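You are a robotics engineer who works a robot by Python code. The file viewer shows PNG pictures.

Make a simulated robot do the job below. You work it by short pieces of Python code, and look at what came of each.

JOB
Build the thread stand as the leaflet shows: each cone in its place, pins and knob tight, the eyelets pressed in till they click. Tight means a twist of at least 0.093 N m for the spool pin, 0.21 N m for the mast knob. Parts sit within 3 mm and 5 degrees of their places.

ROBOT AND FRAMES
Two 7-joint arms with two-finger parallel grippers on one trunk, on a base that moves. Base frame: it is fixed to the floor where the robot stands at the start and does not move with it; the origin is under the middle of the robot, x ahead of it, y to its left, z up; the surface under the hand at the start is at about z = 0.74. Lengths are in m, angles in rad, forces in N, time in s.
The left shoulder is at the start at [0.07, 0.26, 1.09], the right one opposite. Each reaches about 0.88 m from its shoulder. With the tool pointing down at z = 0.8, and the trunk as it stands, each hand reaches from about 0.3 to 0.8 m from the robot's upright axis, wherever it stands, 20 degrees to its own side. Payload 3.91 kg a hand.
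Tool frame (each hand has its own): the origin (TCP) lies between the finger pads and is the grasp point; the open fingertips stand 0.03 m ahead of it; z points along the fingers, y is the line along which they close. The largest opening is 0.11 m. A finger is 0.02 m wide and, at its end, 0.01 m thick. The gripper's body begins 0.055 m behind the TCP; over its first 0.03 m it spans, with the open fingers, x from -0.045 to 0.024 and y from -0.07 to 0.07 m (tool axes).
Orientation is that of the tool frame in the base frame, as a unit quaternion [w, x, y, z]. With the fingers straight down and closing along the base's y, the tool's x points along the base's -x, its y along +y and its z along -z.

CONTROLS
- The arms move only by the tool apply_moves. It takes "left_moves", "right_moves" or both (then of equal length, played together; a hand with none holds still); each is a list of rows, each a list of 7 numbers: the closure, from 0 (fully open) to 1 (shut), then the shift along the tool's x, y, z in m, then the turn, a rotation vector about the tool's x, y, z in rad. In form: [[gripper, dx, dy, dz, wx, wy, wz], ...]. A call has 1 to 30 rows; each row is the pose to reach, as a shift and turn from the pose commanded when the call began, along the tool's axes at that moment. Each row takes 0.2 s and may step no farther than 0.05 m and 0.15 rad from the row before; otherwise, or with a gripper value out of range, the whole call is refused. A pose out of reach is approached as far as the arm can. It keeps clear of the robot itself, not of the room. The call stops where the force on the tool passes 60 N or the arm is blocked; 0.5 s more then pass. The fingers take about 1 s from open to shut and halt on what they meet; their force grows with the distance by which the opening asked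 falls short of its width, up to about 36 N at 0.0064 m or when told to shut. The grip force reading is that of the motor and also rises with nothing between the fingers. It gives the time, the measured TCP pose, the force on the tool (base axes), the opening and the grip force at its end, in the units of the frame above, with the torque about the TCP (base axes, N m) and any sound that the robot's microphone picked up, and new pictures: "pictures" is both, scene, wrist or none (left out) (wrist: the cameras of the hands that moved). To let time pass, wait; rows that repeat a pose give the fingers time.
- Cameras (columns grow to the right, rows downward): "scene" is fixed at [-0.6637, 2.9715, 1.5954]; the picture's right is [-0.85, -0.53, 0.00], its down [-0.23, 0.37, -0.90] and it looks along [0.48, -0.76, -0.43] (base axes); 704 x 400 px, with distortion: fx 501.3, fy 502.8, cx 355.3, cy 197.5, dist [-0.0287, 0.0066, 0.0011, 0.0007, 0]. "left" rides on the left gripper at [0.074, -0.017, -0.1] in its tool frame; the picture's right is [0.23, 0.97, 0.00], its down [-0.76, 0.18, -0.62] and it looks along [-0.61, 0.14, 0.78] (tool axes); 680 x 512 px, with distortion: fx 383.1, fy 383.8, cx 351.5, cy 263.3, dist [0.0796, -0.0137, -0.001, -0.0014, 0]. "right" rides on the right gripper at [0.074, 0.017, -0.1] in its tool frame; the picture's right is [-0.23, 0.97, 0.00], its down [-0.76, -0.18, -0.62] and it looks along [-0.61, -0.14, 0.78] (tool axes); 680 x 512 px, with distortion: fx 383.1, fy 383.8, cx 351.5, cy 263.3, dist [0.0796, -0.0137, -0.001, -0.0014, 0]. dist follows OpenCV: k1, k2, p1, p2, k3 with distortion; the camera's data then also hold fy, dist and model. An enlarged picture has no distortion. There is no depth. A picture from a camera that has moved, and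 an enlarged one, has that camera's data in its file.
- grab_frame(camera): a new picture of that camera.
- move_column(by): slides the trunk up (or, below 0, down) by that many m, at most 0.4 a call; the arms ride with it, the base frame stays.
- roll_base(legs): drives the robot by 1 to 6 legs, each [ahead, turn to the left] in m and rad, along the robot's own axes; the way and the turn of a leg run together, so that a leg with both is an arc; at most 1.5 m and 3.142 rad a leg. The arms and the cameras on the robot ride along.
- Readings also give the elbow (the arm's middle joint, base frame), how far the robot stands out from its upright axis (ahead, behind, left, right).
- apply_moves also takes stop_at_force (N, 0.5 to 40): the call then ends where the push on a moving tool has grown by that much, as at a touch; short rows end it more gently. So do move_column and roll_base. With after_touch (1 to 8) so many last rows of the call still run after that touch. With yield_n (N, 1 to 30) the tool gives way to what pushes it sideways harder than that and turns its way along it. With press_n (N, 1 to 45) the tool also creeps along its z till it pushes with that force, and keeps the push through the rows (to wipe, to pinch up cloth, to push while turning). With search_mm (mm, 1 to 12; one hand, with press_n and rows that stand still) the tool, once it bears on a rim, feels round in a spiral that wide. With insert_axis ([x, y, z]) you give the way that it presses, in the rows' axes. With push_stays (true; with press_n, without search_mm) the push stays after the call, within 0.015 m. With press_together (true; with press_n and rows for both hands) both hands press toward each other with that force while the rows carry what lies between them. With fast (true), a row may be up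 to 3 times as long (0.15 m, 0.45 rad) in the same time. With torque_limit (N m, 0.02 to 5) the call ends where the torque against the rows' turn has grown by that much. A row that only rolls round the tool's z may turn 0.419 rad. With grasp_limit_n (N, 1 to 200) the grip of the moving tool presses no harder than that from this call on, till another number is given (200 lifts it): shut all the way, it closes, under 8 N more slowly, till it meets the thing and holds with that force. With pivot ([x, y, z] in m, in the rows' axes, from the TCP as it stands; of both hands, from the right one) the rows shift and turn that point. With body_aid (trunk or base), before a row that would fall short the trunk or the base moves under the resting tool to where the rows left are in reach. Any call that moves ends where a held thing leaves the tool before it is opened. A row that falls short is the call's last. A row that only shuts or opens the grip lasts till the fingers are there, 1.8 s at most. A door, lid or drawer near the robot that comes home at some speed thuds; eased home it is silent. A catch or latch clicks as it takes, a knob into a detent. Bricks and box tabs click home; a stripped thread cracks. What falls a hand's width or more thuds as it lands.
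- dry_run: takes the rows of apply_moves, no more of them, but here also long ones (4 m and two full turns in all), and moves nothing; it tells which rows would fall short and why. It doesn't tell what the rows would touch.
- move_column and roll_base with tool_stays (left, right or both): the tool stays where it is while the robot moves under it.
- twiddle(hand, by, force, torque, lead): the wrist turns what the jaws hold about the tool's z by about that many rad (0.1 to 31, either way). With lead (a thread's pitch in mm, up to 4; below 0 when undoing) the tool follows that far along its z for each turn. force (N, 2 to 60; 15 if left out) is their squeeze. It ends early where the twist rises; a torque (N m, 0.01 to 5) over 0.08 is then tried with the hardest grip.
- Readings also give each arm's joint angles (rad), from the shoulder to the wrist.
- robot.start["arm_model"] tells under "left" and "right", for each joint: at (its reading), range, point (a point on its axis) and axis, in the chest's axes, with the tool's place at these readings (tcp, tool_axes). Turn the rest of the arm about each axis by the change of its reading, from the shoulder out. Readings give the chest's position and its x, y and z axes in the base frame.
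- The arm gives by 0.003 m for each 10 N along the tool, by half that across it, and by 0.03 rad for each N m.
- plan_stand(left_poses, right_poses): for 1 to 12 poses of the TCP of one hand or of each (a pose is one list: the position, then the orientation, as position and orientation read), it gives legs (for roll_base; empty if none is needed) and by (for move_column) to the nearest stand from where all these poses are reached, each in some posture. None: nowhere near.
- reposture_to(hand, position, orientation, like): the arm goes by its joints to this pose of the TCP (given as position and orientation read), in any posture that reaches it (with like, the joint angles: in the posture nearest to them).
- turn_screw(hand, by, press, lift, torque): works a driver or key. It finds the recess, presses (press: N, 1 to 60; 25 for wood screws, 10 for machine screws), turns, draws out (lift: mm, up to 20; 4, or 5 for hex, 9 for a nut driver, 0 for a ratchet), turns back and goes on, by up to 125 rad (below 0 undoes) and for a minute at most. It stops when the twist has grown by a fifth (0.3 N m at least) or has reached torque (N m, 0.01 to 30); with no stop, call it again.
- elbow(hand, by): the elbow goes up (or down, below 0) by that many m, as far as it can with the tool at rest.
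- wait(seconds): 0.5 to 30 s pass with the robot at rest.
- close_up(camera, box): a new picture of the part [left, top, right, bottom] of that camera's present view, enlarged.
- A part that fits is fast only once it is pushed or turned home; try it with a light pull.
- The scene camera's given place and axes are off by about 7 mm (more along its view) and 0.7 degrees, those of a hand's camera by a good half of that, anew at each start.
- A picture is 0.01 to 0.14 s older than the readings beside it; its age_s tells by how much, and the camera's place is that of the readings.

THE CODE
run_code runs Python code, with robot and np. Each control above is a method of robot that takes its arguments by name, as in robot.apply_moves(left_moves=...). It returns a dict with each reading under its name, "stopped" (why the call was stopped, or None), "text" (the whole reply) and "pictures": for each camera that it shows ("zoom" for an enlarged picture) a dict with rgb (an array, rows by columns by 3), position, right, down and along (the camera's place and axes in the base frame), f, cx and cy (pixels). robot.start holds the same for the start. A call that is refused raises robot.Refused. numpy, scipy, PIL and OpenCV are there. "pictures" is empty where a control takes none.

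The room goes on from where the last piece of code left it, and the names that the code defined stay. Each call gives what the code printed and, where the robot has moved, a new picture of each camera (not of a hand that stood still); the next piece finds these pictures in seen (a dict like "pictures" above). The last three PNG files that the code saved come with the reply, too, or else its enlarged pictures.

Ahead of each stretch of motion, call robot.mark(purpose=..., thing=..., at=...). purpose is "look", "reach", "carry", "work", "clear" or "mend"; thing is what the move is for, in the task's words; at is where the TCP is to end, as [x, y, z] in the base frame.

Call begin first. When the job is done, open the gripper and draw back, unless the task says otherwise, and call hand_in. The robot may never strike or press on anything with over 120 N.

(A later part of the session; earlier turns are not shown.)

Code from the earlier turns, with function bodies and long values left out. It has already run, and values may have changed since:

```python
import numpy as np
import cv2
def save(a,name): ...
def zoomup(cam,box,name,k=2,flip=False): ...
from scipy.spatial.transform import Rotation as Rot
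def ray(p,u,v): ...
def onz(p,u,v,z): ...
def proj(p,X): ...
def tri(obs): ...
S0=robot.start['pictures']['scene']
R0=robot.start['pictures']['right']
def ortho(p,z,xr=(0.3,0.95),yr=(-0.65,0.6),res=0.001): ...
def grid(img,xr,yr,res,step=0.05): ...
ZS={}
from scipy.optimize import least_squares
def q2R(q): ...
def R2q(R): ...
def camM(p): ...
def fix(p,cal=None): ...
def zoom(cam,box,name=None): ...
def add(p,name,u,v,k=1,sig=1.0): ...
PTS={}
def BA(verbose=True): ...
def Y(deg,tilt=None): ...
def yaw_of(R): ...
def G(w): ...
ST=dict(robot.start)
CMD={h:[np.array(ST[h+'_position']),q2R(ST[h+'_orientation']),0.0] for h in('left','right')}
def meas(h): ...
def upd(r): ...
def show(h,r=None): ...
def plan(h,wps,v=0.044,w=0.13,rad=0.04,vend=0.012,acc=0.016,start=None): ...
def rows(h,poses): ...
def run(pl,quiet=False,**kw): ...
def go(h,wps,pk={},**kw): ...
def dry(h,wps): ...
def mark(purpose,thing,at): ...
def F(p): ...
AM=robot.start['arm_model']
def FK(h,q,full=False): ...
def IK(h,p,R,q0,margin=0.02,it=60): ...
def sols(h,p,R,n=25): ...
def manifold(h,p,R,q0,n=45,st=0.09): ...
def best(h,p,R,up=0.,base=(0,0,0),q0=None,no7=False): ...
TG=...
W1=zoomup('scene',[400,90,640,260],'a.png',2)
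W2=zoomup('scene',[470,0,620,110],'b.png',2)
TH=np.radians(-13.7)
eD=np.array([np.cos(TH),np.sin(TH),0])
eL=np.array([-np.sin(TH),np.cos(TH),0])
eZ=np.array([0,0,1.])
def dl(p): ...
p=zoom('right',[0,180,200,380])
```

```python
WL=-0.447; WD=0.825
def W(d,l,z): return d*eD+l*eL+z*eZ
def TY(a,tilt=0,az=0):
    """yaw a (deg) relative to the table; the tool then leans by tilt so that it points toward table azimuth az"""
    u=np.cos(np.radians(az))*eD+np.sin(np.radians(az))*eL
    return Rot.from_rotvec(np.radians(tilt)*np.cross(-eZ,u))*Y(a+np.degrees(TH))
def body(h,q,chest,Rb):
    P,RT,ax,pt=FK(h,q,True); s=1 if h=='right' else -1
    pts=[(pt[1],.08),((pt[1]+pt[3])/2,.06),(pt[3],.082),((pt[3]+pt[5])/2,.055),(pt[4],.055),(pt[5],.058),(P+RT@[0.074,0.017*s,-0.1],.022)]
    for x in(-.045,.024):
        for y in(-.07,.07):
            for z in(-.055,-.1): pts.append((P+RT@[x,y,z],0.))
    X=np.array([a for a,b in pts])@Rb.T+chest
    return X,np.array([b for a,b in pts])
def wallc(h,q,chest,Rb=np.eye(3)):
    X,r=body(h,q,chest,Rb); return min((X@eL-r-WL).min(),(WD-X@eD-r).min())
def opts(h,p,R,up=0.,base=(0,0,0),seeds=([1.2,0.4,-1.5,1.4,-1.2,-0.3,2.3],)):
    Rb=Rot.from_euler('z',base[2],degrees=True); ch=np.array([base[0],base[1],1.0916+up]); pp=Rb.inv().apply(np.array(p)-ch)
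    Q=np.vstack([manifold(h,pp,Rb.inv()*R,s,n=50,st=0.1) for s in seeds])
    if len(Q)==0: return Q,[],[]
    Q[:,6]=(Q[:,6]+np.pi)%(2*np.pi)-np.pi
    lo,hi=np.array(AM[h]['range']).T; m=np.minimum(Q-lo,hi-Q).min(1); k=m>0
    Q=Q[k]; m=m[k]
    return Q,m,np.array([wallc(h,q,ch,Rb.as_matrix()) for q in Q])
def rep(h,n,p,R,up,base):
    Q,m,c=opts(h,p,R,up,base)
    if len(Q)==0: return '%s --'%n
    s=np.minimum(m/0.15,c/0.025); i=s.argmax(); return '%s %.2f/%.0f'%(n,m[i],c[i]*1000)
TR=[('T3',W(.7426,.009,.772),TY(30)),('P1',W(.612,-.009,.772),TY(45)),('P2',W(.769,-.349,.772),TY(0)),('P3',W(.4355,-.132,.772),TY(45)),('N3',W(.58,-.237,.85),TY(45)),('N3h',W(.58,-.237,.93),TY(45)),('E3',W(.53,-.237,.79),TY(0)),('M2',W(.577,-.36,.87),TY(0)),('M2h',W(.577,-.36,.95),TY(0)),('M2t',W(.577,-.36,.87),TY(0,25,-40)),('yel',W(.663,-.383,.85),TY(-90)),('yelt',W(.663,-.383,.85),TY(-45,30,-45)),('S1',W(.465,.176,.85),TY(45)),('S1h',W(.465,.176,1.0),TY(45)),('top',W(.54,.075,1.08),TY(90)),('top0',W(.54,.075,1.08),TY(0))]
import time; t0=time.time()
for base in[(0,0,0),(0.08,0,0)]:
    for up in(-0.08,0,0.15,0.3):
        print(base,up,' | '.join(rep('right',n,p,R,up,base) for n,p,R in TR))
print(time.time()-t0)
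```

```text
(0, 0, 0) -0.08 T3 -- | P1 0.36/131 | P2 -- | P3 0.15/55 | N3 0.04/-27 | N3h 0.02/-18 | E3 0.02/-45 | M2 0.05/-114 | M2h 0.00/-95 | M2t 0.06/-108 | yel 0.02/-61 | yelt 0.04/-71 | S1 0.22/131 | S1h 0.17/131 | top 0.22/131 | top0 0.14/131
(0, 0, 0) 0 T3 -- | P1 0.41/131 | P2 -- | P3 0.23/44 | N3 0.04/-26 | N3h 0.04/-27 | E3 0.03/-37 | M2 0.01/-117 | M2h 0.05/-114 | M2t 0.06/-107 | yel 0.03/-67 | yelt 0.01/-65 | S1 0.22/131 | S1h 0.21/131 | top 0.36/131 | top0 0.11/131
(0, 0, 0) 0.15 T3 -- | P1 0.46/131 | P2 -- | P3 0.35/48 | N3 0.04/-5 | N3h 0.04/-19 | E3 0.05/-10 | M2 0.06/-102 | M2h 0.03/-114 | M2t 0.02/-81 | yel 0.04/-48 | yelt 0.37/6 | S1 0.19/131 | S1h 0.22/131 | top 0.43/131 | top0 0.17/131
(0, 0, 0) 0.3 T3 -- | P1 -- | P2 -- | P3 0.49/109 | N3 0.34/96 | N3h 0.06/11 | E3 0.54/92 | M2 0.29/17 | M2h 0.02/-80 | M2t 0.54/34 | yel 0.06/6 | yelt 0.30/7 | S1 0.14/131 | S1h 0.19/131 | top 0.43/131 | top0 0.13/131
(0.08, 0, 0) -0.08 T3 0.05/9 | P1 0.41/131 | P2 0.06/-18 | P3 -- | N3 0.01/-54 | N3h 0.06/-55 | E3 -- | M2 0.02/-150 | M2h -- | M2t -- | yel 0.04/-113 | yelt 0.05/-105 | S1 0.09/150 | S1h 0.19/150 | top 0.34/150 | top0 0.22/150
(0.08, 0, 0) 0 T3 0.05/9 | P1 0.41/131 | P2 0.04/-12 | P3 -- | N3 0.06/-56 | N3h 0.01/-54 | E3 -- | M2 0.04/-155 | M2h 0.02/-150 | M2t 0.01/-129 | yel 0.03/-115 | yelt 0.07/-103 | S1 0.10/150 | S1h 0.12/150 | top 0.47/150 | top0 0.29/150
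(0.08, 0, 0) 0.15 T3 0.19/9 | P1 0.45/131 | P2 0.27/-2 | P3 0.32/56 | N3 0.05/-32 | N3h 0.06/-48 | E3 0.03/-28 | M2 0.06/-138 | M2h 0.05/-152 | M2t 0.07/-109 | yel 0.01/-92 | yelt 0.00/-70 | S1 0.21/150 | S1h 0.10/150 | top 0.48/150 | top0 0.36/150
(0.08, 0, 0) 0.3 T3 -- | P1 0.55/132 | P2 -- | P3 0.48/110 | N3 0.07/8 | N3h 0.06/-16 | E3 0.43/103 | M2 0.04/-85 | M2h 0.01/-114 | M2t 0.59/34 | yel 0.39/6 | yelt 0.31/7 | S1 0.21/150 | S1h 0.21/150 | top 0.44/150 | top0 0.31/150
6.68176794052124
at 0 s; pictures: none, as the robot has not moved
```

```python
def manifoldB(h,P,RM,q0,n=26,st=0.14):
    """batched: P (N,3), RM (N,3,3) in the chest frame -> Q (N,K,7), ok (N,)"""
    m=AM[h]; A=np.array(m['axis']); A/=np.linalg.norm(A,axis=1)[:,None]; PT=np.array(m['point']); at=np.array(m['at']); N=len(P)
    Ks=[np.array([[0,-a[2],a[1]],[a[2],0,-a[0]],[-a[1],a[0],0]]) for a in A]
    def fk(q):
        R=np.tile(np.eye(3),(N,1,1)); t=np.zeros((N,3)); ax=[];pt=[]
        for i in range(7):
            ax.append(R@A[i]); pt.append(R@PT[i]+t); th=(q[:,i]-at[i])[:,None,None]
            Ri=np.eye(3)+np.sin(th)*Ks[i]+(1-np.cos(th))*(Ks[i]@Ks[i])
            t=np.einsum('nij,nj->ni',R,PT[i]-Ri@PT[i])+t; R=R@Ri
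        p=R@np.array(m['tcp'])+t; RT=R@np.array(m['tool_axes']).T; ax=np.stack(ax,1); pt=np.stack(pt,1)
        e=np.concatenate([P-p,0.3*Rot.from_matrix(RM@RT.transpose(0,2,1)).as_rotvec()],1)
        J=np.concatenate([np.cross(ax,p[:,None]-pt),0.3*ax],2).transpose(0,2,1)
        return e,J,pt
    def step(e,J): return np.einsum('nji,nj->ni',J,np.linalg.solve(J@J.transpose(0,2,1)+2e-5*np.eye(6),e[...,None])[...,0])
    q=np.tile(np.array(q0,float),(N,1))
    for _ in range(40):
        e,J,pt=fk(q); dq=step(e,J); q=q+dq*np.minimum(1,0.3/np.maximum(np.abs(dq).max(1),1e-9))[:,None]
    ok=np.linalg.norm(e,axis=1)<1e-3; Q=[];PTs=[]
    for sg in(1,-1):
        qq=q.copy(); prev=None
        for i in range(n):
            e,J,pt=fk(qq); Q.append(qq.copy()); PTs.append(pt); nv=np.linalg.svd(J)[2][:,-1]
            nv=nv*(sg*np.sign(nv[:,:1]) if prev is None else np.sign((nv*prev).sum(1))[:,None]); prev=nv
            qq=qq+st*nv+np.clip(step(e,J),-.2,.2)
    return np.stack(Q,1),np.stack(PTs,1),ok
TR=[('T3',W(.7426,.009,.772),TY(20)),('P1',W(.612,-.009,.772),TY(45)),('P2',W(.769,-.349,.772),TY(0,12,0)),('P3',W(.4355,-.132,.772),TY(45)),('N3',W(.58,-.237,.85),TY(45)),('N3h',W(.58,-.237,.90),TY(45)),('E3',W(.53,-.237,.79),TY(45)),('M1h',W(.577,-.30,.93),TY(0)),('M2',W(.577,-.36,.87),TY(0)),('M2h',W(.577,-.36,.93),TY(0)),('yelt',W(.663,-.383,.85),TY(-45,30,-45)),('S3',W(.465,-.025,.8),TY(45)),('S3h',W(.465,-.025,.95),TY(45)),('S1',W(.465,.176,.85),TY(60)),('S1h',W(.465,.176,1.0),TY(60)),('top',W(.54,.075,1.08),TY(90)),('E1top',W(.465,.176,1.05),TY(60))]
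TL_=[('T1',W(.55,.49,.772),TY(49)),('T2',W(.445,.536,.772),TY(0)),('pinkh',W(.4425,.364,.98),TY(-30)),('S1',W(.465,.176,.8),TY(-45)),('S2',W(.465,.075,.8),TY(-45)),('S3',W(.465,-.025,.85),TY(-60)),('S3h',W(.465,-.025,1.0),TY(-60)),('top',W(.54,.075,1.08),TY(-45))]
import itertools
stands=list(itertools.product((0.02,0.08,0.14),(0,0.08,0.16,0.24),(-20,-7,7,20),(0.08,0.2,0.32)))
def scan(h,T,stands):
    P=[];RM=[];CH=[];RB=[]
    for d,l,hd,up in stands:
        Rb=Rot.from_euler('z',np.radians(hd)+TH); ch=W(d,l,1.0916+up)
        for n,p,R in T: P.append(Rb.inv().apply(p-ch)); RM.append((Rb.inv()*R).as_matrix()); CH.append(ch); RB.append(Rb.as_matrix())
    Q,PTs,ok=manifoldB(h,np.array(P),np.array(RM),[1.0,0.3,-1.2,1.4,-1.0,-0.6,2.0])
    Q[...,6]=(Q[...,6]+np.pi)%(2*np.pi)-np.pi
    lo,hi=np.array(AM[h]['range']).T; m=np.minimum(Q-lo,hi-Q).min(2)
    el=np.einsum('nij,nkj->nki',np.array(RB),PTs[:,:,3])+np.array(CH)[:,None]
    c=el@eL-0.082-WL
    s=np.minimum(np.minimum(m/0.15,c/0.03),2).max(1); s[~ok]=-9
    return s.reshape(len(stands),len(T))
t0=time.time(); SR=scan('right',TR,stands); SL=scan('left',TL_,stands); print(time.time()-t0)
A=np.hstack([SR,SL]); nm=[t[0] for t in TR]+['L'+t[0] for t in TL_]
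for i in np.argsort(-np.clip(A,-1,1).sum(1))[:25]: print(stands[i],[(n,round(a,1)) for n,a in zip(nm,A[i].tolist()) if a<1])
```

```text
3.036975622177124
(0.02, 0.16, -7, 0.08) [('T3', -9.0), ('P2', -9.0), ('M2', 0.8), ('M2h', 0.7), ('Lpinkh', 1.0), ('LS3', 0.2), ('LS3h', 0.3)]
(0.02, 0.16, -7, 0.2) [('T3', -9.0), ('P2', -9.0), ('M2h', 0.9), ('LT1', 0.8), ('LS3', -0.0), ('LS3h', 0.3)]
(0.14, 0.24, -20, 0.32) [('T3', -9.0), ('P2', -9.0), ('Lpinkh', 0.3), ('LS3', 0.3), ('LS3h', 0.2), ('Ltop', 0.8)]
(0.08, 0.16, -7, 0.32) [('T3', -9.0), ('P1', 0.2), ('P2', -9.0), ('LS3', 0.3), ('LS3h', 0.1)]
(0.08, 0.24, -20, 0.2) [('T3', -9.0), ('P2', -9.0), ('Lpinkh', -0.5), ('LS3', 0.4), ('LS3h', 0.5)]
(0.14, 0.16, -20, 0.32) [('T3', -9.0), ('P2', -9.0), ('S1h', -0.0), ('E1top', -0.0), ('Lpinkh', -0.1), ('Ltop', 0.2)]
(0.08, 0.24, -20, 0.08) [('T3', -9.0), ('P2', -9.0), ('LT2', 0.5), ('Lpinkh', -1.1), ('LS1', 0.1), ('LS2', 0.8), ('LS3', 0.5), ('LS3h', 0.6)]
(0.14, 0.24, -20, 0.2) [('T3', -9.0), ('P2', -9.0), ('Lpinkh', -1.5), ('LS1', 0.7), ('LS3', 0.2), ('LS3h', 0.2), ('Ltop', 0.3)]
(0.14, 0.16, -7, 0.32) [('T3', -9.0), ('P2', -9.0), ('N3h', 0.8), ('M1h', 0.0), ('M2h', -0.6), ('E1top', 1.0), ('Lpinkh', 0.5), ('LS3', 0.5), ('LS3h', -0.0)]
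(0.14, 0.24, -7, 0.2) [('P2', -9.0), ('M1h', 0.7), ('M2', 0.8), ('M2h', 0.5), ('S3h', 1.0), ('Lpinkh', -0.3), ('LS2', 0.4), ('LS3', -1.0), ('LS3h', -1.6), ('Ltop', 0.7)]
(0.08, 0.24, -7, 0.32) [('T3', -9.0), ('P2', -9.0), ('Lpinkh', 0.7), ('LS2', 0.5), ('LS3', -9.0), ('LS3h', -1.2), ('Ltop', 0.6)]
(0.02, 0.08, -7, 0.32) [('T3', -9.0), ('P1', -9.0), ('P2', -9.0), ('S1', -0.1), ('S1h', -0.1), ('E1top', -0.1)]
(0.08, 0.24, -7, 0.08) [('T3', 0.2), ('P2', -9.0), ('LT2', 0.2), ('Lpinkh', -0.1), ('LS2', 0.5), ('LS3', -1.6), ('LS3h', -1.4), ('Ltop', 0.6)]
(0.08, 0.16, -7, 0.2) [('T3', -9.0), ('P2', -9.0), ('E3', 0.9), ('M1h', 0.2), ('M2', 0.0), ('M2h', -0.2), ('LT1', 0.9), ('Lpinkh', 0.2), ('LS3', 0.2), ('LS3h', 0.2)]
(0.08, 0.08, -7, 0.32) [('T3', -9.0), ('P1', 0.9), ('P2', -9.0), ('M1h', -0.2), ('M2h', -0.9), ('S1', 0.4), ('S1h', 0.1), ('E1top', 0.1)]
(0.02, 0.24, -7, 0.2) [('T3', -9.0), ('P2', -9.0), ('Lpinkh', 0.7), ('LS2', 0.3), ('LS3', -1.3), ('LS3h', -2.0), ('Ltop', 0.3)]
(0.14, 0.24, 7, 0.32) [('P2', -9.0), ('M1h', 0.9), ('M2h', 0.9), ('Lpinkh', 0.6), ('LS2', -0.6), ('LS3', -9.0), ('LS3h', -2.2), ('Ltop', -1.4)]
(0.14, 0.24, -20, 0.08) [('T3', -0.2), ('P2', -9.0), ('LT2', -0.4), ('Lpinkh', -2.2), ('LS1', 0.3), ('LS2', 0.1), ('LS3', 0.2), ('LS3h', 0.3), ('Ltop', 0.5)]
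(0.02, 0.24, -7, 0.08) [('T3', -9.0), ('P2', -9.0), ('Lpinkh', 0.2), ('LS2', 0.6), ('LS3', -2.1), ('LS3h', -1.7), ('Ltop', 0.0)]
(0.08, 0.08, 7, 0.32) [('T3', -9.0), ('P2', -9.0), ('N3h', 0.5), ('M1h', -0.9), ('M2h', -1.6), ('LS3', 0.2), ('LS3h', -0.1)]
(0.08, 0.16, -20, 0.2) [('T3', -9.0), ('P1', 0.2), ('P2', -9.0), ('M2h', 0.9), ('S1', -0.0), ('S1h', -0.1), ('E1top', 0.0), ('LT1', 0.6), ('Lpinkh', -1.0)]
(0.14, 0.24, -7, 0.32) [('T3', -9.0), ('P2', -9.0), ('Lpinkh', -0.6), ('LS2', 0.8), ('LS3', -1.1), ('LS3h', -1.3), ('Ltop', 0.5)]
(0.02, 0.16, -7, 0.32) [('T3', -9.0), ('P1', -9.0), ('P2', -9.0), ('M2', 0.5), ('yelt', -9.0), ('LS3', -0.1), ('LS3h', 0.1)]
(0.08, 0.24, -7, 0.2) [('T3', -9.0), ('P2', -9.0), ('Lpinkh', -0.7), ('LS2', 0.5), ('LS3', -1.1), ('LS3h', -1.6), ('Ltop', 0.7)]
(0.02, 0.24, 7, 0.08) [('T3', 0.9), ('P2', -9.0), ('LS1', 0.5), ('LS2', -1.6), ('LS3', -4.2), ('LS3h', -3.7), ('Ltop', -2.0)]
at 0 s; pictures: none, as the robot has not moved
```

```python
W3=zoomup('scene',[270,30,470,260],'a.png',2)
for z in(0.8,0.85,0.9,0.95): print(z,'cab corner',dl(onz(F(S0),384,124,z)),'bottle foot',dl(onz(F(S0),310,106,z)),'cab back',dl(onz(F(S0),175,131,z)))
for z in(1.1,1.15,1.2): print(z,'bottle top',dl(onz(F(S0),305,57,z)))
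def checkT(h,T,st):
    return dict(zip([t[0] for t in T],np.round(scan(h,T,[st])[0],1).tolist()))
for st in[(0.03,0.147,-8,0.15),(0.03,0.147,-12,0.15),(0.0,0.147,-8,0.12),(0.15,0.13,-8,0.15),(0.23,0.12,-8,0.15)]:
    print(st,checkT('right',TR,st),checkT('left',TL_+[('S3t',W(.465,-.025,.85),TY(-90,25,-90)),('S3th',W(.465,-.025,.97),TY(-90,25,-90)),('tealt',W(.553,.396,.83),TY(-45,25,-45))],st))
```

```text
0.8 cab corner [0.3936 0.845  0.8   ] bottle foot [0.941  0.9036 0.8   ] cab back [1.0476 1.7023 0.8   ]
0.85 cab corner [0.2838 0.9639 0.85  ] bottle foot [0.7966 1.0187 0.85  ] cab back [0.8965 1.767  0.85  ]
0.9 cab corner [0.174  1.0827 0.9   ] bottle foot [0.6523 1.1339 0.9   ] cab back [0.7455 1.8318 0.9   ]
0.95 cab corner [0.0641 1.2016 0.95  ] bottle foot [0.508 1.249 0.95 ] cab back [0.5944 1.8966 0.95  ]
1.1 bottle top [0.8859 0.9705 1.1   ]
1.15 bottle top [0.6593 1.149  1.15  ]
1.2 bottle top [0.4328 1.3274 1.2   ]
(0.03, 0.147, -8, 0.15) {'T3': -9.0, 'P1': 2.0, 'P2': -9.0, 'P3': 1.9, 'N3': 1.9, 'N3h': 1.6, 'E3': 1.2, 'M1h': 0.8, 'M2': 0.5, 'M2h': 0.4, 'yelt': 2.0, 'S3': 2.0, 'S3h': 2.0, 'S1': 1.0, 'S1h': 1.1, 'top': 2.0, 'E1top': 1.2} {'T1': 0.8, 'T2': 2.0, 'pinkh': 0.8, 'S1': 2.0, 'S2': 2.0, 'S3': 0.5, 'S3h': 0.7, 'top': 2.0, 'S3t': 2.0, 'S3th': 2.0, 'tealt': 2.0}
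(0.03, 0.147, -12, 0.15) {'T3': -9.0, 'P1': 1.2, 'P2': -9.0, 'P3': 2.0, 'N3': 2.0, 'N3h': 2.0, 'E3': 1.5, 'M1h': 1.2, 'M2': 1.0, 'M2h': 0.8, 'yelt': 2.0, 'S3': 2.0, 'S3h': 2.0, 'S1': 0.5, 'S1h': 0.6, 'top': 1.7, 'E1top': 0.7} {'T1': 0.8, 'T2': 2.0, 'pinkh': 0.4, 'S1': 2.0, 'S2': 2.0, 'S3': 1.1, 'S3h': 1.3, 'top': 2.0, 'S3t': 2.0, 'S3th': 2.0, 'tealt': 2.0}
(0.0, 0.147, -8, 0.12) {'T3': -9.0, 'P1': 1.6, 'P2': -9.0, 'P3': 2.0, 'N3': 2.0, 'N3h': 2.0, 'E3': 1.6, 'M1h': 1.4, 'M2': 1.2, 'M2h': 1.0, 'yelt': 2.0, 'S3': 2.0, 'S3h': 2.0, 'S1': 0.9, 'S1h': 1.0, 'top': 2.0, 'E1top': 1.1} {'T1': 0.7, 'T2': 2.0, 'pinkh': 1.4, 'S1': 2.0, 'S2': 2.0, 'S3': 0.6, 'S3h': 0.7, 'top': 2.0, 'S3t': 2.0, 'S3th': 2.0, 'tealt': 2.0}
(0.15, 0.13, -8, 0.15) {'T3': 1.6, 'P1': 2.0, 'P2': 2.0, 'P3': 1.3, 'N3': -0.0, 'N3h': 0.0, 'E3': -0.2, 'M1h': -0.8, 'M2': -1.5, 'M2h': -1.6, 'yelt': 2.0, 'S3': 2.0, 'S3h': 0.9, 'S1': 0.5, 'S1h': 0.6, 'top': 2.0, 'E1top': 0.8} {'T1': 0.9, 'T2': 2.0, 'pinkh': -1.8, 'S1': 0.5, 'S2': 0.7, 'S3': 0.4, 'S3h': 0.5, 'top': 0.6, 'S3t': 2.0, 'S3th': 2.0, 'tealt': 1.5}
(0.23, 0.12, -8, 0.15) {'T3': 2.0, 'P1': 2.0, 'P2': 2.0, 'P3': 1.1, 'N3': -0.6, 'N3h': -0.8, 'E3': -0.9, 'M1h': -1.9, 'M2': -2.4, 'M2h': -2.7, 'yelt': -1.4, 'S3': 0.8, 'S3h': -0.5, 'S1': -0.2, 'S1h': -0.2, 'top': 1.8, 'E1top': 0.0} {'T1': 0.7, 'T2': 1.5, 'pinkh': -6.6, 'S1': 0.3, 'S2': -0.0, 'S3': -0.2, 'S3h': -0.4, 'top': 0.2, 'S3t': 1.6, 'S3th': 1.0, 'tealt': 0.5}
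at 0 s; pictures: a.png
```

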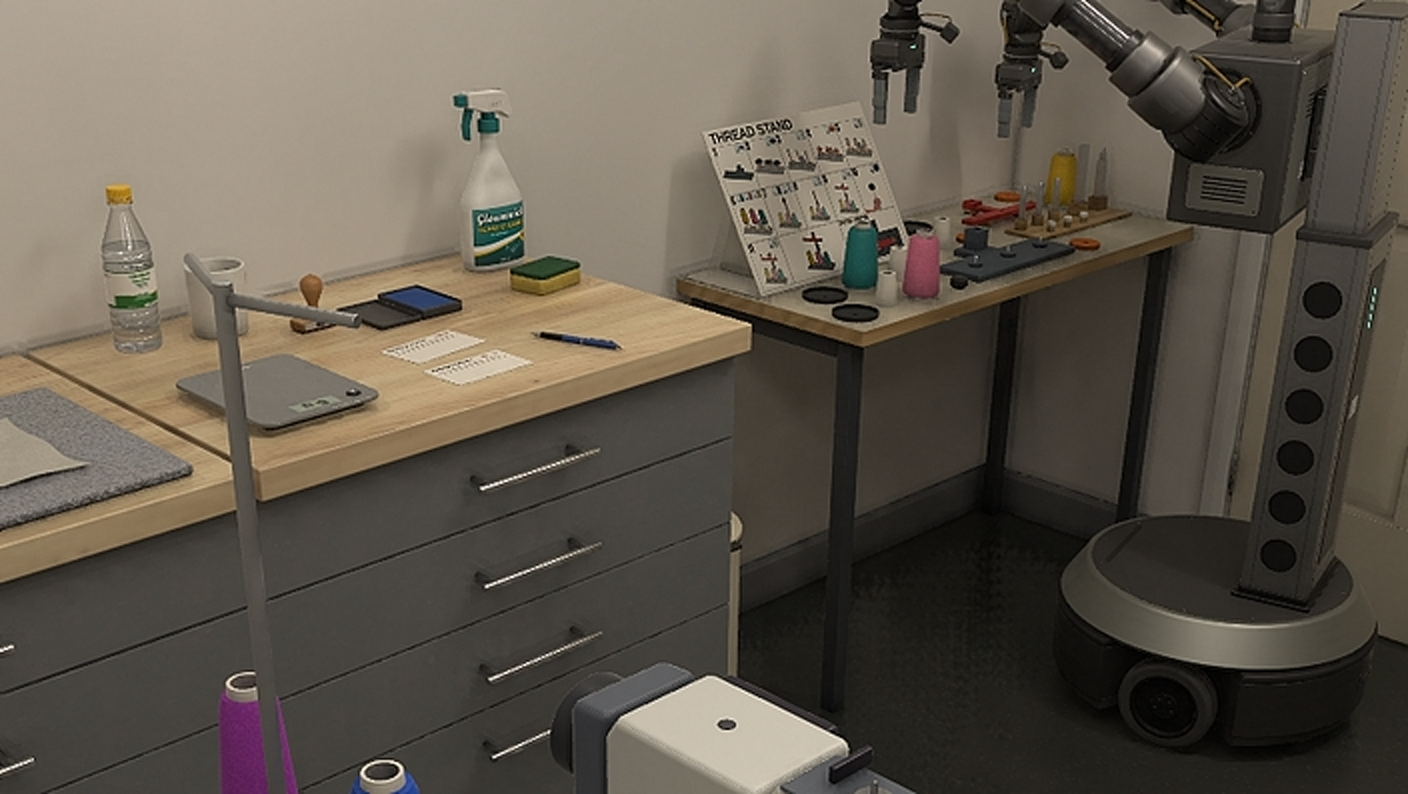

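```python
def sync():
    for h in CMD:
        p,R=meas(h); CMD[h]=[p,R,CMD[h][2]]
def arms():
    for h in CMD: print(h,'q',ST[h+'_joint angles'],'elbow dl',dl(np.array(ST[h+'_elbow'])),'tcp dl',dl(np.array(ST[h+'_position'])))
    print('chest',ST['chest position'],'base',ST['robot x, y, heading'],'out',ST['stands out'])
mark('reach','trays',[0.5714,-0.2738,1.10])
r=upd(robot.move_column(by=0.14)); sync(); show('left'); show('right',r); arms()
dry('left',[([0.44,0.27,1.13],Y(-20))])
dry('right',[([0.47,-0.14,1.10],Y(35))])
```

```text
left t=2.3 p [0.5924 0.2401 1.2049] yaw -0.00 zax [-0.002  0.   ] cmd-p [0. 0. 0.] F [-0.1, 0.0, -0.4] M [0.01, 0.0, -0.03] w 0.1101 gf 0.1 stopped None
right t=2.3 p [ 0.5718 -0.2736  1.0992] yaw -0.00 zax [-0.002  0.   ] cmd-p [0. 0. 0.] F [0.5, 0.2, -0.2] M [-0.01, 0.0, -0.03] w 0.1101 gf 0.0 stopped None
left q [2.257, 0.291, -2.162, 1.262, -1.459, 0.726, 2.382] elbow dl [0.2768 0.4219 1.4515] tcp dl [0.5187 0.3736 1.2049]
right q [2.03, 0.518, -1.939, 1.527, -1.461, 0.401, 2.527] elbow dl [ 0.4718 -0.3217  1.3718] tcp dl [ 0.6203 -0.1304  1.0992]
chest [0.0014, -0.0008, 1.23] base [0.0004, 0.0028, 0.002] out [0.647, 0.284, 0.428, 0.502]
left [0.44, 0.27, 1.13] -20 every row is in reach
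right [0.47, -0.14, 1.1] 35 every row is in reach
at 2 s; pictures: scene, right, left
```

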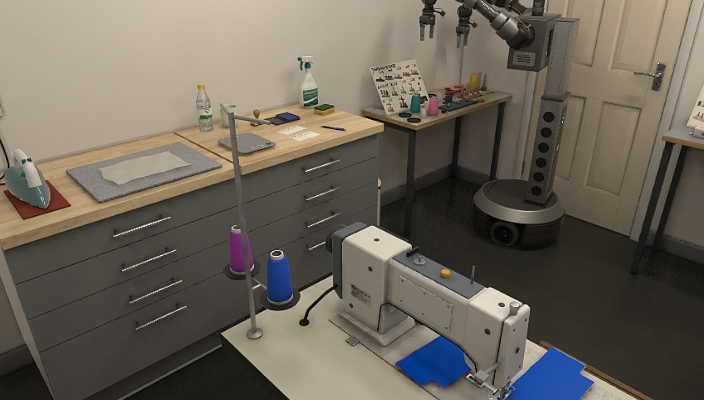

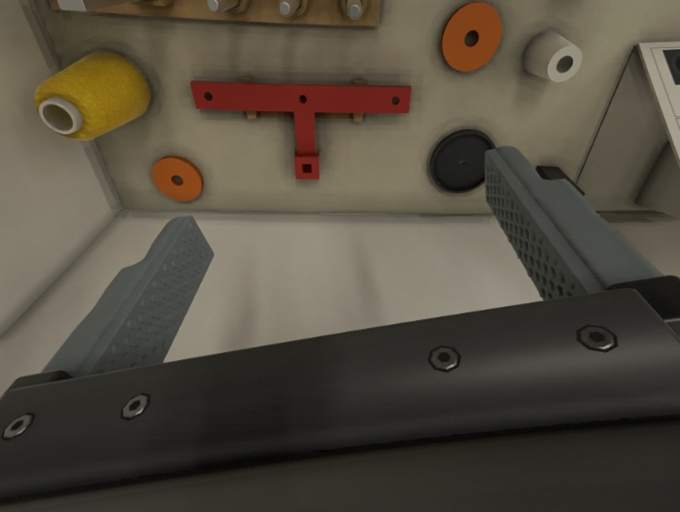

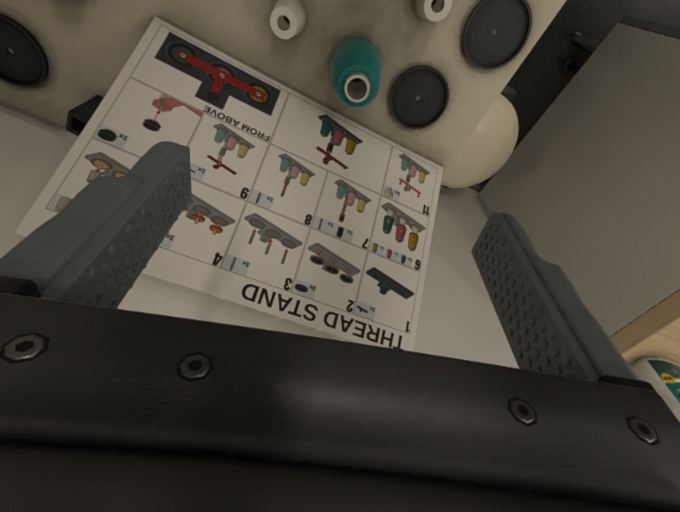

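```python
def grab(cam):
    p=robot.grab_frame(camera=cam)['pictures'][cam]; p['cam']=cam; return p
def S(c): p=seen[c]; p['cam']=c; return p
L1=S('left'); R1=S('right')
zl1=zoom('left',[160,190,420,330]); save(cv2.resize(zl1['rgb'][::-1,::-1],None,fx=2,fy=2,interpolation=cv2.INTER_CUBIC),'a.png')
zl2=zoom('left',[0,0,200,160]); save(zl2['rgb'],'b.png')
zr1=zoom('right',[420,90,640,230]); save(zr1['rgb'],'c.png')
```

```text
at 2 s; pictures: a.png, b.png, c.png
```

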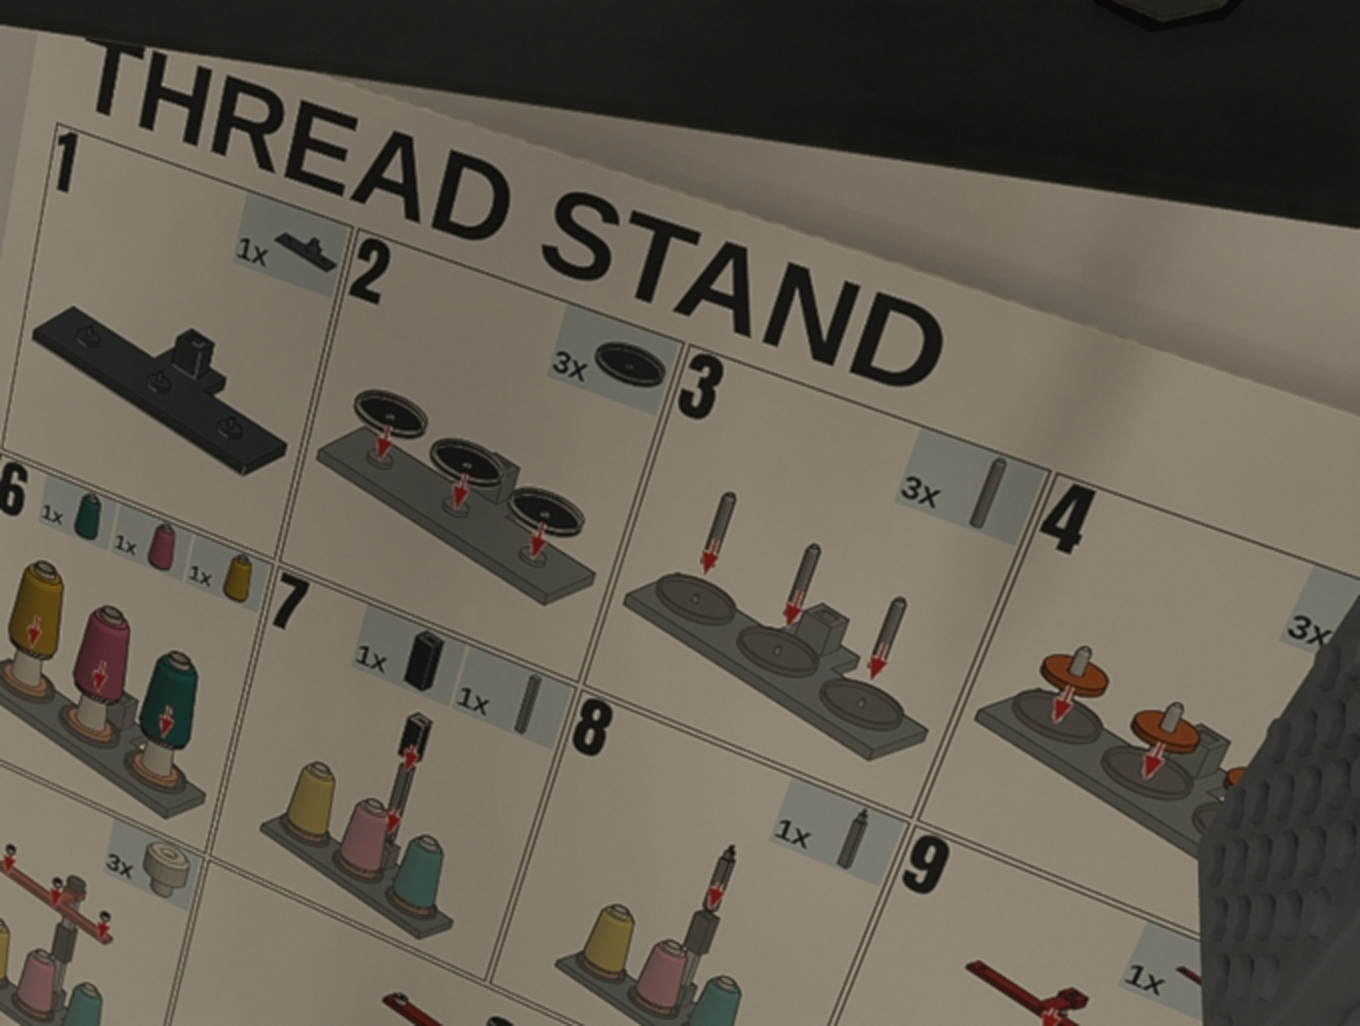

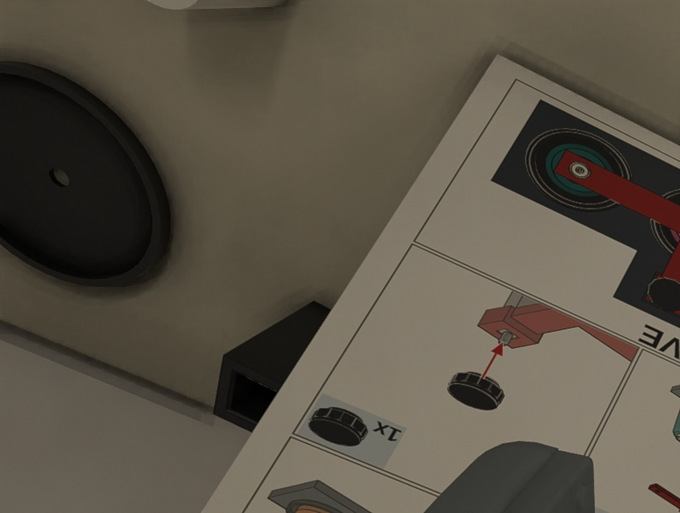

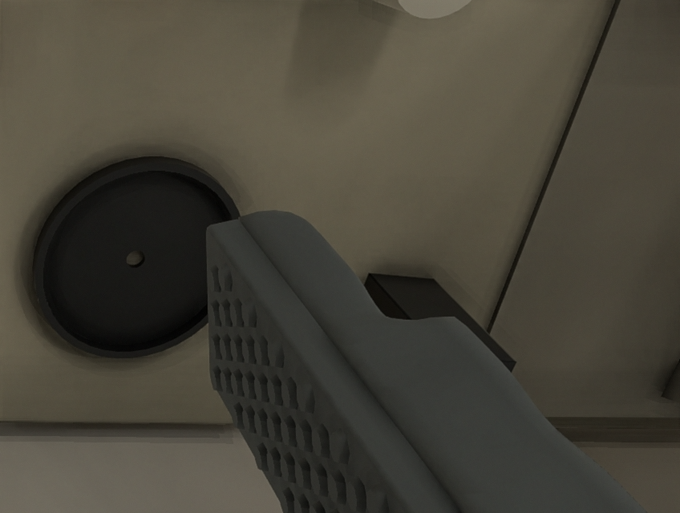

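```python
from scipy.ndimage import map_coordinates, gaussian_filter
def rect(p,C,half,n=240,ax=None):
    a,b=ax if ax is not None else (eD,eL)
    s=np.linspace(half,-half,n); B_,A_=np.meshgrid(s,s)
    P=C+A_[...,None]*a+B_[...,None]*b; uv=proj(p,P.reshape(-1,3)).reshape(n,n,2).astype(np.float32)
    return cv2.remap(p['rgb'],uv[...,0],uv[...,1],cv2.INTER_CUBIC)
def zoomat(cam,X,half,ref=None):
    ref=ref or grab(cam); f=F(ref); uv=proj(f,X); H,W_=ref['rgb'].shape[:2]
    if not(3<uv[0]<W_-3 and 3<uv[1]<H-3) or (X-f['position'])@f['along']<0.02: return None
    ex=np.abs(proj(f,X+half*np.array([[1,0,0],[0,1,0],[-1,0,0],[0,-1,0],[.7,.7,0],[.7,-.7,0]]))-uv).max(0)
    hw=max(ex[0],ex[1]*W_/H,W_/12); hh=hw*H/W_
    return zoom(cam,[max(0,uv[0]-hw),max(0,uv[1]-hh),min(W_,uv[0]+hw),min(H,uv[1]+hh)])
def fitc(p,C,r,srch=0.004,dr=0.12,arc=None,ax=None,pol=0,n=240):
    """circle of about radius r in the plane through C; p: raw picture. Gives centre, radius, rms, share, overlay"""
    a,b=ax if ax is not None else (eD,eL)
    f=F(p); half=r*(1+dr)+srch+0.001; im=rect(f,C,half,n,ax); px=2*half/(n-1)
    src=np.linalg.norm(C-f['position'])/f['f']/px
    g=np.stack([gaussian_filter(np.sqrt(im[...,k].astype(float)+4),max(1.0,0.6*src)) for k in range(3)],-1)
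    gy,gx=np.gradient(g,axis=(0,1)); th=np.radians(np.arange(0,360,4) if arc is None else np.arange(arc[0],arc[1],3)); dy=-np.cos(th); dx=-np.sin(th)
    def val(Y_,X_,ddy,ddx,order=0):
        if order==0:
            yi=np.clip(np.rint(Y_).astype(int),0,n-1); xi=np.clip(np.rint(X_).astype(int),0,n-1); v=gy[yi,xi]*ddy[...,None]+gx[yi,xi]*ddx[...,None]
        else: v=np.stack([map_coordinates(gy[...,k],[Y_,X_],order=1)*ddy+map_coordinates(gx[...,k],[Y_,X_],order=1)*ddx for k in range(3)],-1)
        return np.linalg.norm(v,axis=-1) if pol==0 else np.maximum(pol*v.sum(-1),0)
    c0=(n-1)/2; o=np.arange(-srch/px,srch/px+.1,1.5); bst=(-1,)
    for rr in np.arange(r*(1-dr)/px,r*(1+dr)/px+.1,1.0):
        sc=np.sqrt(val(c0+o[:,None,None]+rr*dy+0*o[None,:,None],c0+o[None,:,None]+rr*dx+0*o[:,None,None],dy,dx)).mean(-1)
        i,j=np.unravel_index(sc.argmax(),sc.shape)
        if sc[i,j]>bst[0]: bst=(sc[i,j],c0+o[i],c0+o[j],rr)
    x=np.array(bst[1:])
    for it in range(2):
        t=np.arange(-3.5,3.6,0.25); rr=x[2]+t[None]; v=val(x[0]+rr*dy[:,None],x[1]+rr*dx[:,None],dy[:,None]+0*rr,dx[:,None]+0*rr,1)
        k=v.argmax(1); mx=v.max(1); wv=np.maximum(v-0.7*mx[:,None],0)+1e-12; re=(wv*rr).sum(1)/wv.sum(1); ok=(k>0)&(k<len(t)-1)&(mx>0.15*np.median(mx))
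        if ok.sum()<6: return None
        ey=(x[0]+re*dy)[ok]; ex=(x[1]+re*dx)[ok]
        s=least_squares(lambda q:np.hypot(ey-q[0],ex-q[1])-q[2],x,loss='cauchy',f_scale=0.5); x=s.x
    e=s.fun; Cn=C-(x[0]-c0)*px*a-(x[1]-c0)*px*b
    ov=np.clip(255*(im/255.)**0.6,0,255).astype(np.uint8).copy()
    for yy,xx in zip(x[0]+x[2]*dy[::2],x[1]+x[2]*dx[::2]): cv2.circle(ov,(int(round(xx)),int(round(yy))),1,(0,255,0),-1)
    cv2.drawMarker(ov,(int(round(x[1])),int(round(x[0]))),(0,255,0),cv2.MARKER_CROSS,7,1)
    return dict(C=Cn,r=x[2]*px,rms=np.median(np.abs(e))*px,share=(np.abs(e)<1).sum()/len(th),ov=ov,p=p,uv=proj(f,Cn))
def montage(ims,name='a.png',cols=5):
    if not ims: return
    h=max(i.shape[0] for i in ims); w=max(i.shape[1] for i in ims); cols=min(cols,len(ims)); R_=-(-len(ims)//cols); M=np.zeros((R_*h,cols*w,3),np.uint8)
    for k,i in enumerate(ims): M[k//cols*h:k//cols*h+i.shape[0],k%cols*w:k%cols*w+i.shape[1]]=i
    save(M,name)
RAD={'T1':.0032,'T2':.0032,'T3':.0032,'H1':.0158,'H2':.0158,'H3':.0158,'P1':.03,'P2':.03,'P3':.03,'A1':.0042,'A2':.0042,'A3':.0042,'teal':.014,'pink':.014,'yel':.014}
LAST={}
def snap(cam,names,name='a.png',srch=0.004,dr=0.12,**kw):
    ref=grab(cam); ims=[]
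    for n in names:
        z=zoomat(cam,PTS[n],RAD[n]*1.15+srch+0.002,ref)
        if z is None: continue
        c=fitc(z,PTS[n],RAD[n],srch,dr,**kw)
        if c is None: continue
        LAST[cam,n]=c; cv2.putText(c['ov'],cam[0]+' '+n,(3,16),0,0.55,(255,255,0),2); ims.append(c['ov'])
        print(cam,n,'dl',dl(c['C']),'diff mm',np.round(dl(c['C']-PTS[n])[:2]*1000,2),'r %.2f rms %.2f share %.2f'%(c['r']*1000,c['rms']*1000,c['share']))
    montage(ims,name)
def accept(cam,names,sig=0.7):
    for n in names:
        c=LAST.pop((cam,n)); add(c['p'],n,*c['uv'],sig=sig)
snap('left',['T1','T2','T3','H1','H2','teal'],'a.png')
snap('right',['T3','H3','P1','P2','A1','A2','A3','yel'],'b.png')
snap('scene',['T1','T2','T3','H1','H2','H3','teal','pink','yel','P2','P3','A1','A2','A3'],'c.png')
```

```text
left T1 dl [0.5515 0.4895 0.7431] diff mm [ 0.98 -2.01] r 3.58 rms 0.02 share 0.84
left T2 dl [0.446  0.5326 0.7431] diff mm [ 0.89 -3.03] r 3.57 rms 0.02 share 0.88
left T3 dl [0.7444 0.007  0.7431] diff mm [ 1.81 -1.65] r 3.58 rms 0.02 share 0.69
left H1 dl [0.4549 0.4417 0.7956] diff mm [ 1.54 -3.31] r 14.83 rms 0.02 share 0.59
left H2 dl [0.5458 0.2982 0.7955] diff mm [ 1.24 -2.46] r 14.82 rms 0.02 share 0.96
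left teal dl [0.5542 0.3939 0.8555] diff mm [ 1.44 -2.23] r 13.56 rms 0.02 share 0.91
right T3 dl [0.7439 0.0085 0.7431] diff mm [ 1.37 -0.22] r 2.76 rms 0.04 share 0.51
right H3 dl [0.6279 0.0686 0.7955] diff mm [ 1.17 -0.71] r 14.73 rms 0.02 share 0.97
right P1 dl [ 0.6134 -0.0092  0.7495] diff mm [ 1.41 -0.55] r 28.90 rms 0.04 share 1.00
right P2 dl [ 0.77   -0.3473  0.7495] diff mm [1.25 1.23] r 29.00 rms 0.05 share 0.99
right A1 dl [ 0.6675 -0.0819  0.7617] diff mm [ 2.   -0.68] r 4.38 rms 0.02 share 0.93
right A2 dl [ 0.667  -0.1817  0.7617] diff mm [ 1.48 -0.09] r 4.36 rms 0.02 share 0.87
right A3 dl [ 0.6665 -0.2815  0.7617] diff mm [1.52 0.37] r 4.35 rms 0.02 share 0.88
right yel dl [ 0.662  -0.3782  0.8555] diff mm [-1.33  4.35] r 13.47 rms 0.03 share 0.84
scene T1 dl [0.5511 0.4913 0.7431] diff mm [ 0.56 -0.2 ] r 2.98 rms 0.00 share 0.50
scene T2 dl [0.4461 0.5345 0.7431] diff mm [ 0.99 -1.16] r 2.88 rms 0.01 share 0.60
scene T3 dl [0.7444 0.007  0.7431] diff mm [ 1.84 -1.72] r 3.17 rms 0.01 share 0.52
scene H1 dl [0.4536 0.445  0.7956] diff mm [0.27 0.03] r 15.01 rms 0.05 share 0.61
scene H2 dl [0.5446 0.3002 0.7955] diff mm [-0.01 -0.52] r 15.47 rms 0.06 share 0.59
scene H3 dl [0.6259 0.0705 0.7955] diff mm [-0.84  1.13] r 14.62 rms 0.05 share 0.56
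scene teal dl [0.5528 0.3945 0.8555] diff mm [ 0.01 -1.55] r 12.14 rms 0.07 share 0.37
scene pink dl [0.4459 0.3599 0.8555] diff mm [ 3.35 -3.8 ] r 12.49 rms 0.05 share 0.47
scene yel dl [ 0.6637 -0.3811  0.8555] diff mm [0.39 1.47] r 12.03 rms 0.07 share 0.24
scene P2 dl [ 0.7697 -0.348   0.7495] diff mm [0.9  0.52] r 28.22 rms 0.17 share 0.38
scene P3 dl [ 0.4356 -0.1313  0.7495] diff mm [0.15 0.51] r 28.98 rms 0.12 share 0.84
scene A1 dl [ 0.6657 -0.0815  0.7617] diff mm [ 0.23 -0.26] r 3.94 rms 0.01 share 0.52
scene A2 dl [ 0.6657 -0.1822  0.7617] diff mm [ 0.23 -0.51] r 3.94 rms 0.01 share 0.52
scene A3 dl [ 0.666  -0.2836  0.7617] diff mm [ 0.96 -1.72] r 3.94 rms 0.01 share 0.47
at 2 s; pictures: a.png, b.png, c.png
```

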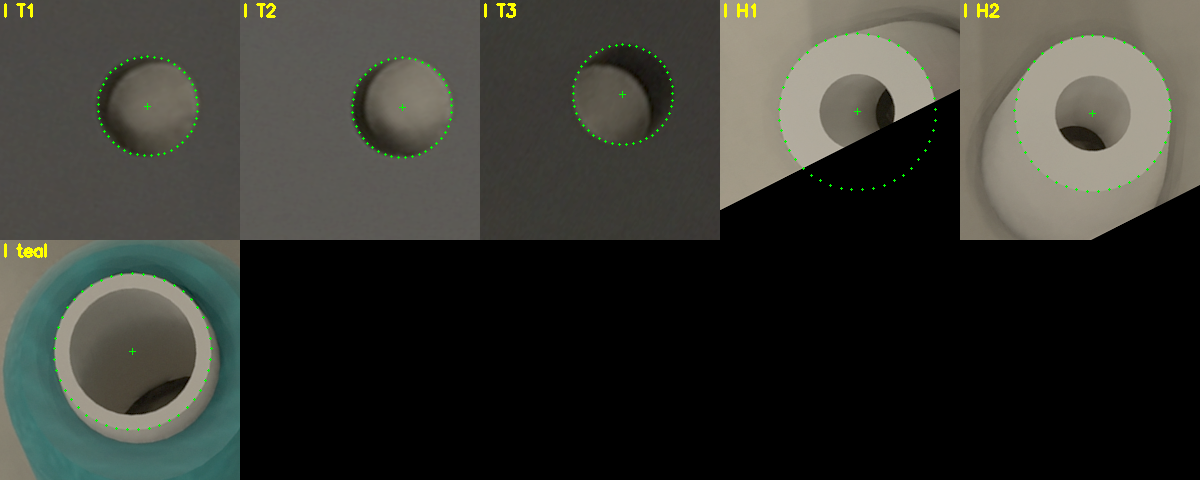

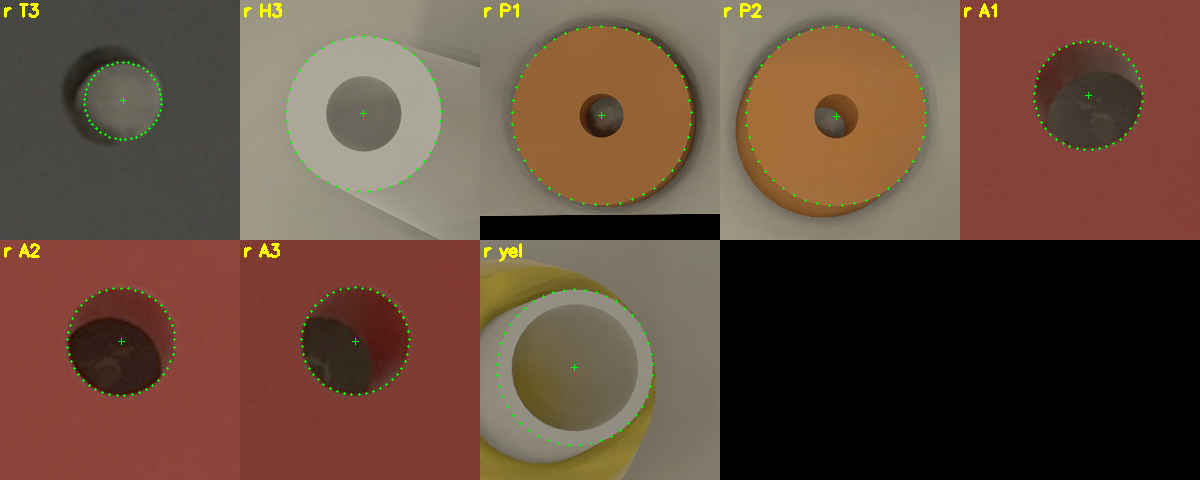

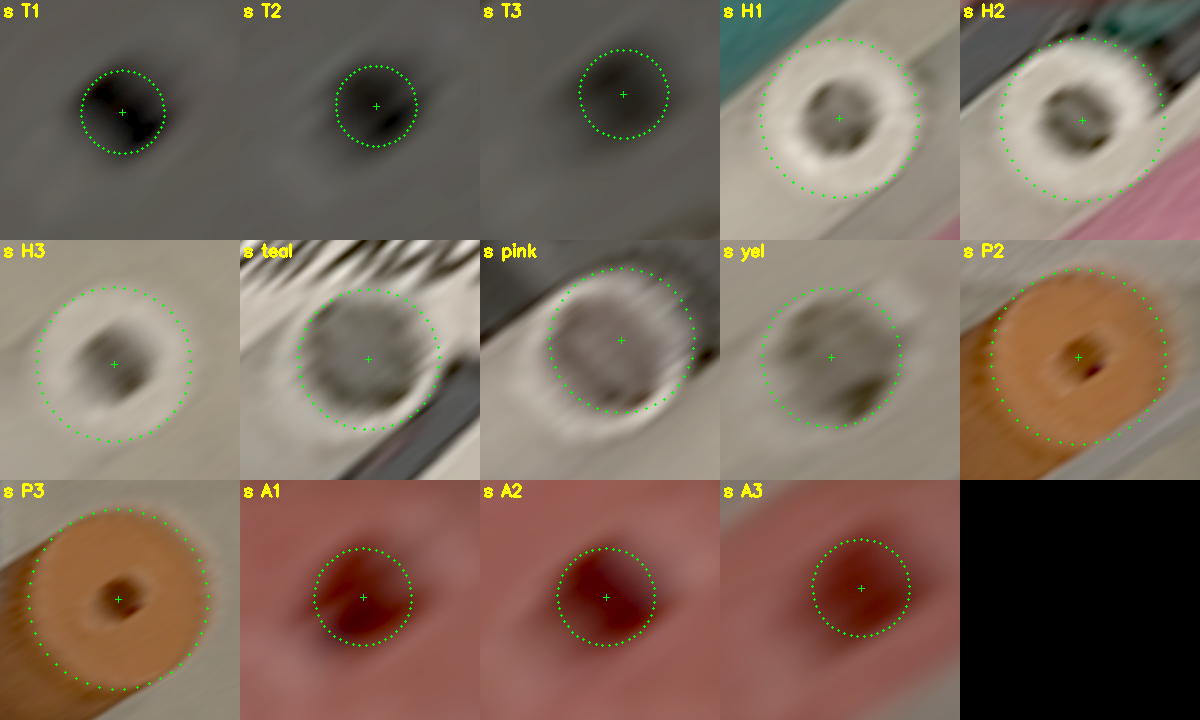

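```python
accept('left',['T1','T2','T3','H1','H2','teal']); accept('right',['H3','P1','P2','A1','A2','A3','yel'])
for n in RAD: RAD[n]={'T':.0036,'H':.0148,'P':.029,'A':.00437}.get(n[0],.0135)
mark('reach','trays',[0.47,-0.14,1.10])
r=run({'left':plan('left',[([0.44,0.27,1.13],Y(-20))]),'right':plan('right',[([0.47,-0.14,1.10],Y(35))])}); arms()
```

```text
left t=4.4 p [0.4388 0.2713 1.1314] yaw -19.70 zax [ 0.0059 -0.001 ] cmd-p [ 1.2 -1.3 -1.4] F [0.3, 0.0, 1.0] M [0.04, -0.01, 0.02] w 0.1101 gf 0.0 stopped None
right t=4.4 p [ 0.4689 -0.141   1.1013] yaw 34.91 zax [0.0019 0.0006] cmd-p [ 1.1  1.  -1.3] F [0.4, 0.7, -0.2] M [-0.02, 0.0, 0.01] w 0.1101 gf 0.1 stopped None
    left joints allow a turn about the tool's z of: [5.585, -0.349]
    right joints allow a turn about the tool's z of: [0.349, -5.585]
left q [2.363, 0.66, -2.108, 2.154, -1.222, 0.494, 2.641] elbow dl [0.1818 0.5286 1.4445] tcp dl [0.3621 0.3675 1.1314]
right q [2.159, 0.347, -1.944, 1.981, -1.203, 0.44, 2.573] elbow dl [ 0.4566 -0.2614  1.4261] tcp dl [ 0.489  -0.0259  1.1013]
chest [0.0009, -0.0004, 1.2298] base [0.0004, 0.0028, 0.002] out [0.521, 0.284, 0.55, 0.431]
at 4 s; pictures: scene, right, left
```

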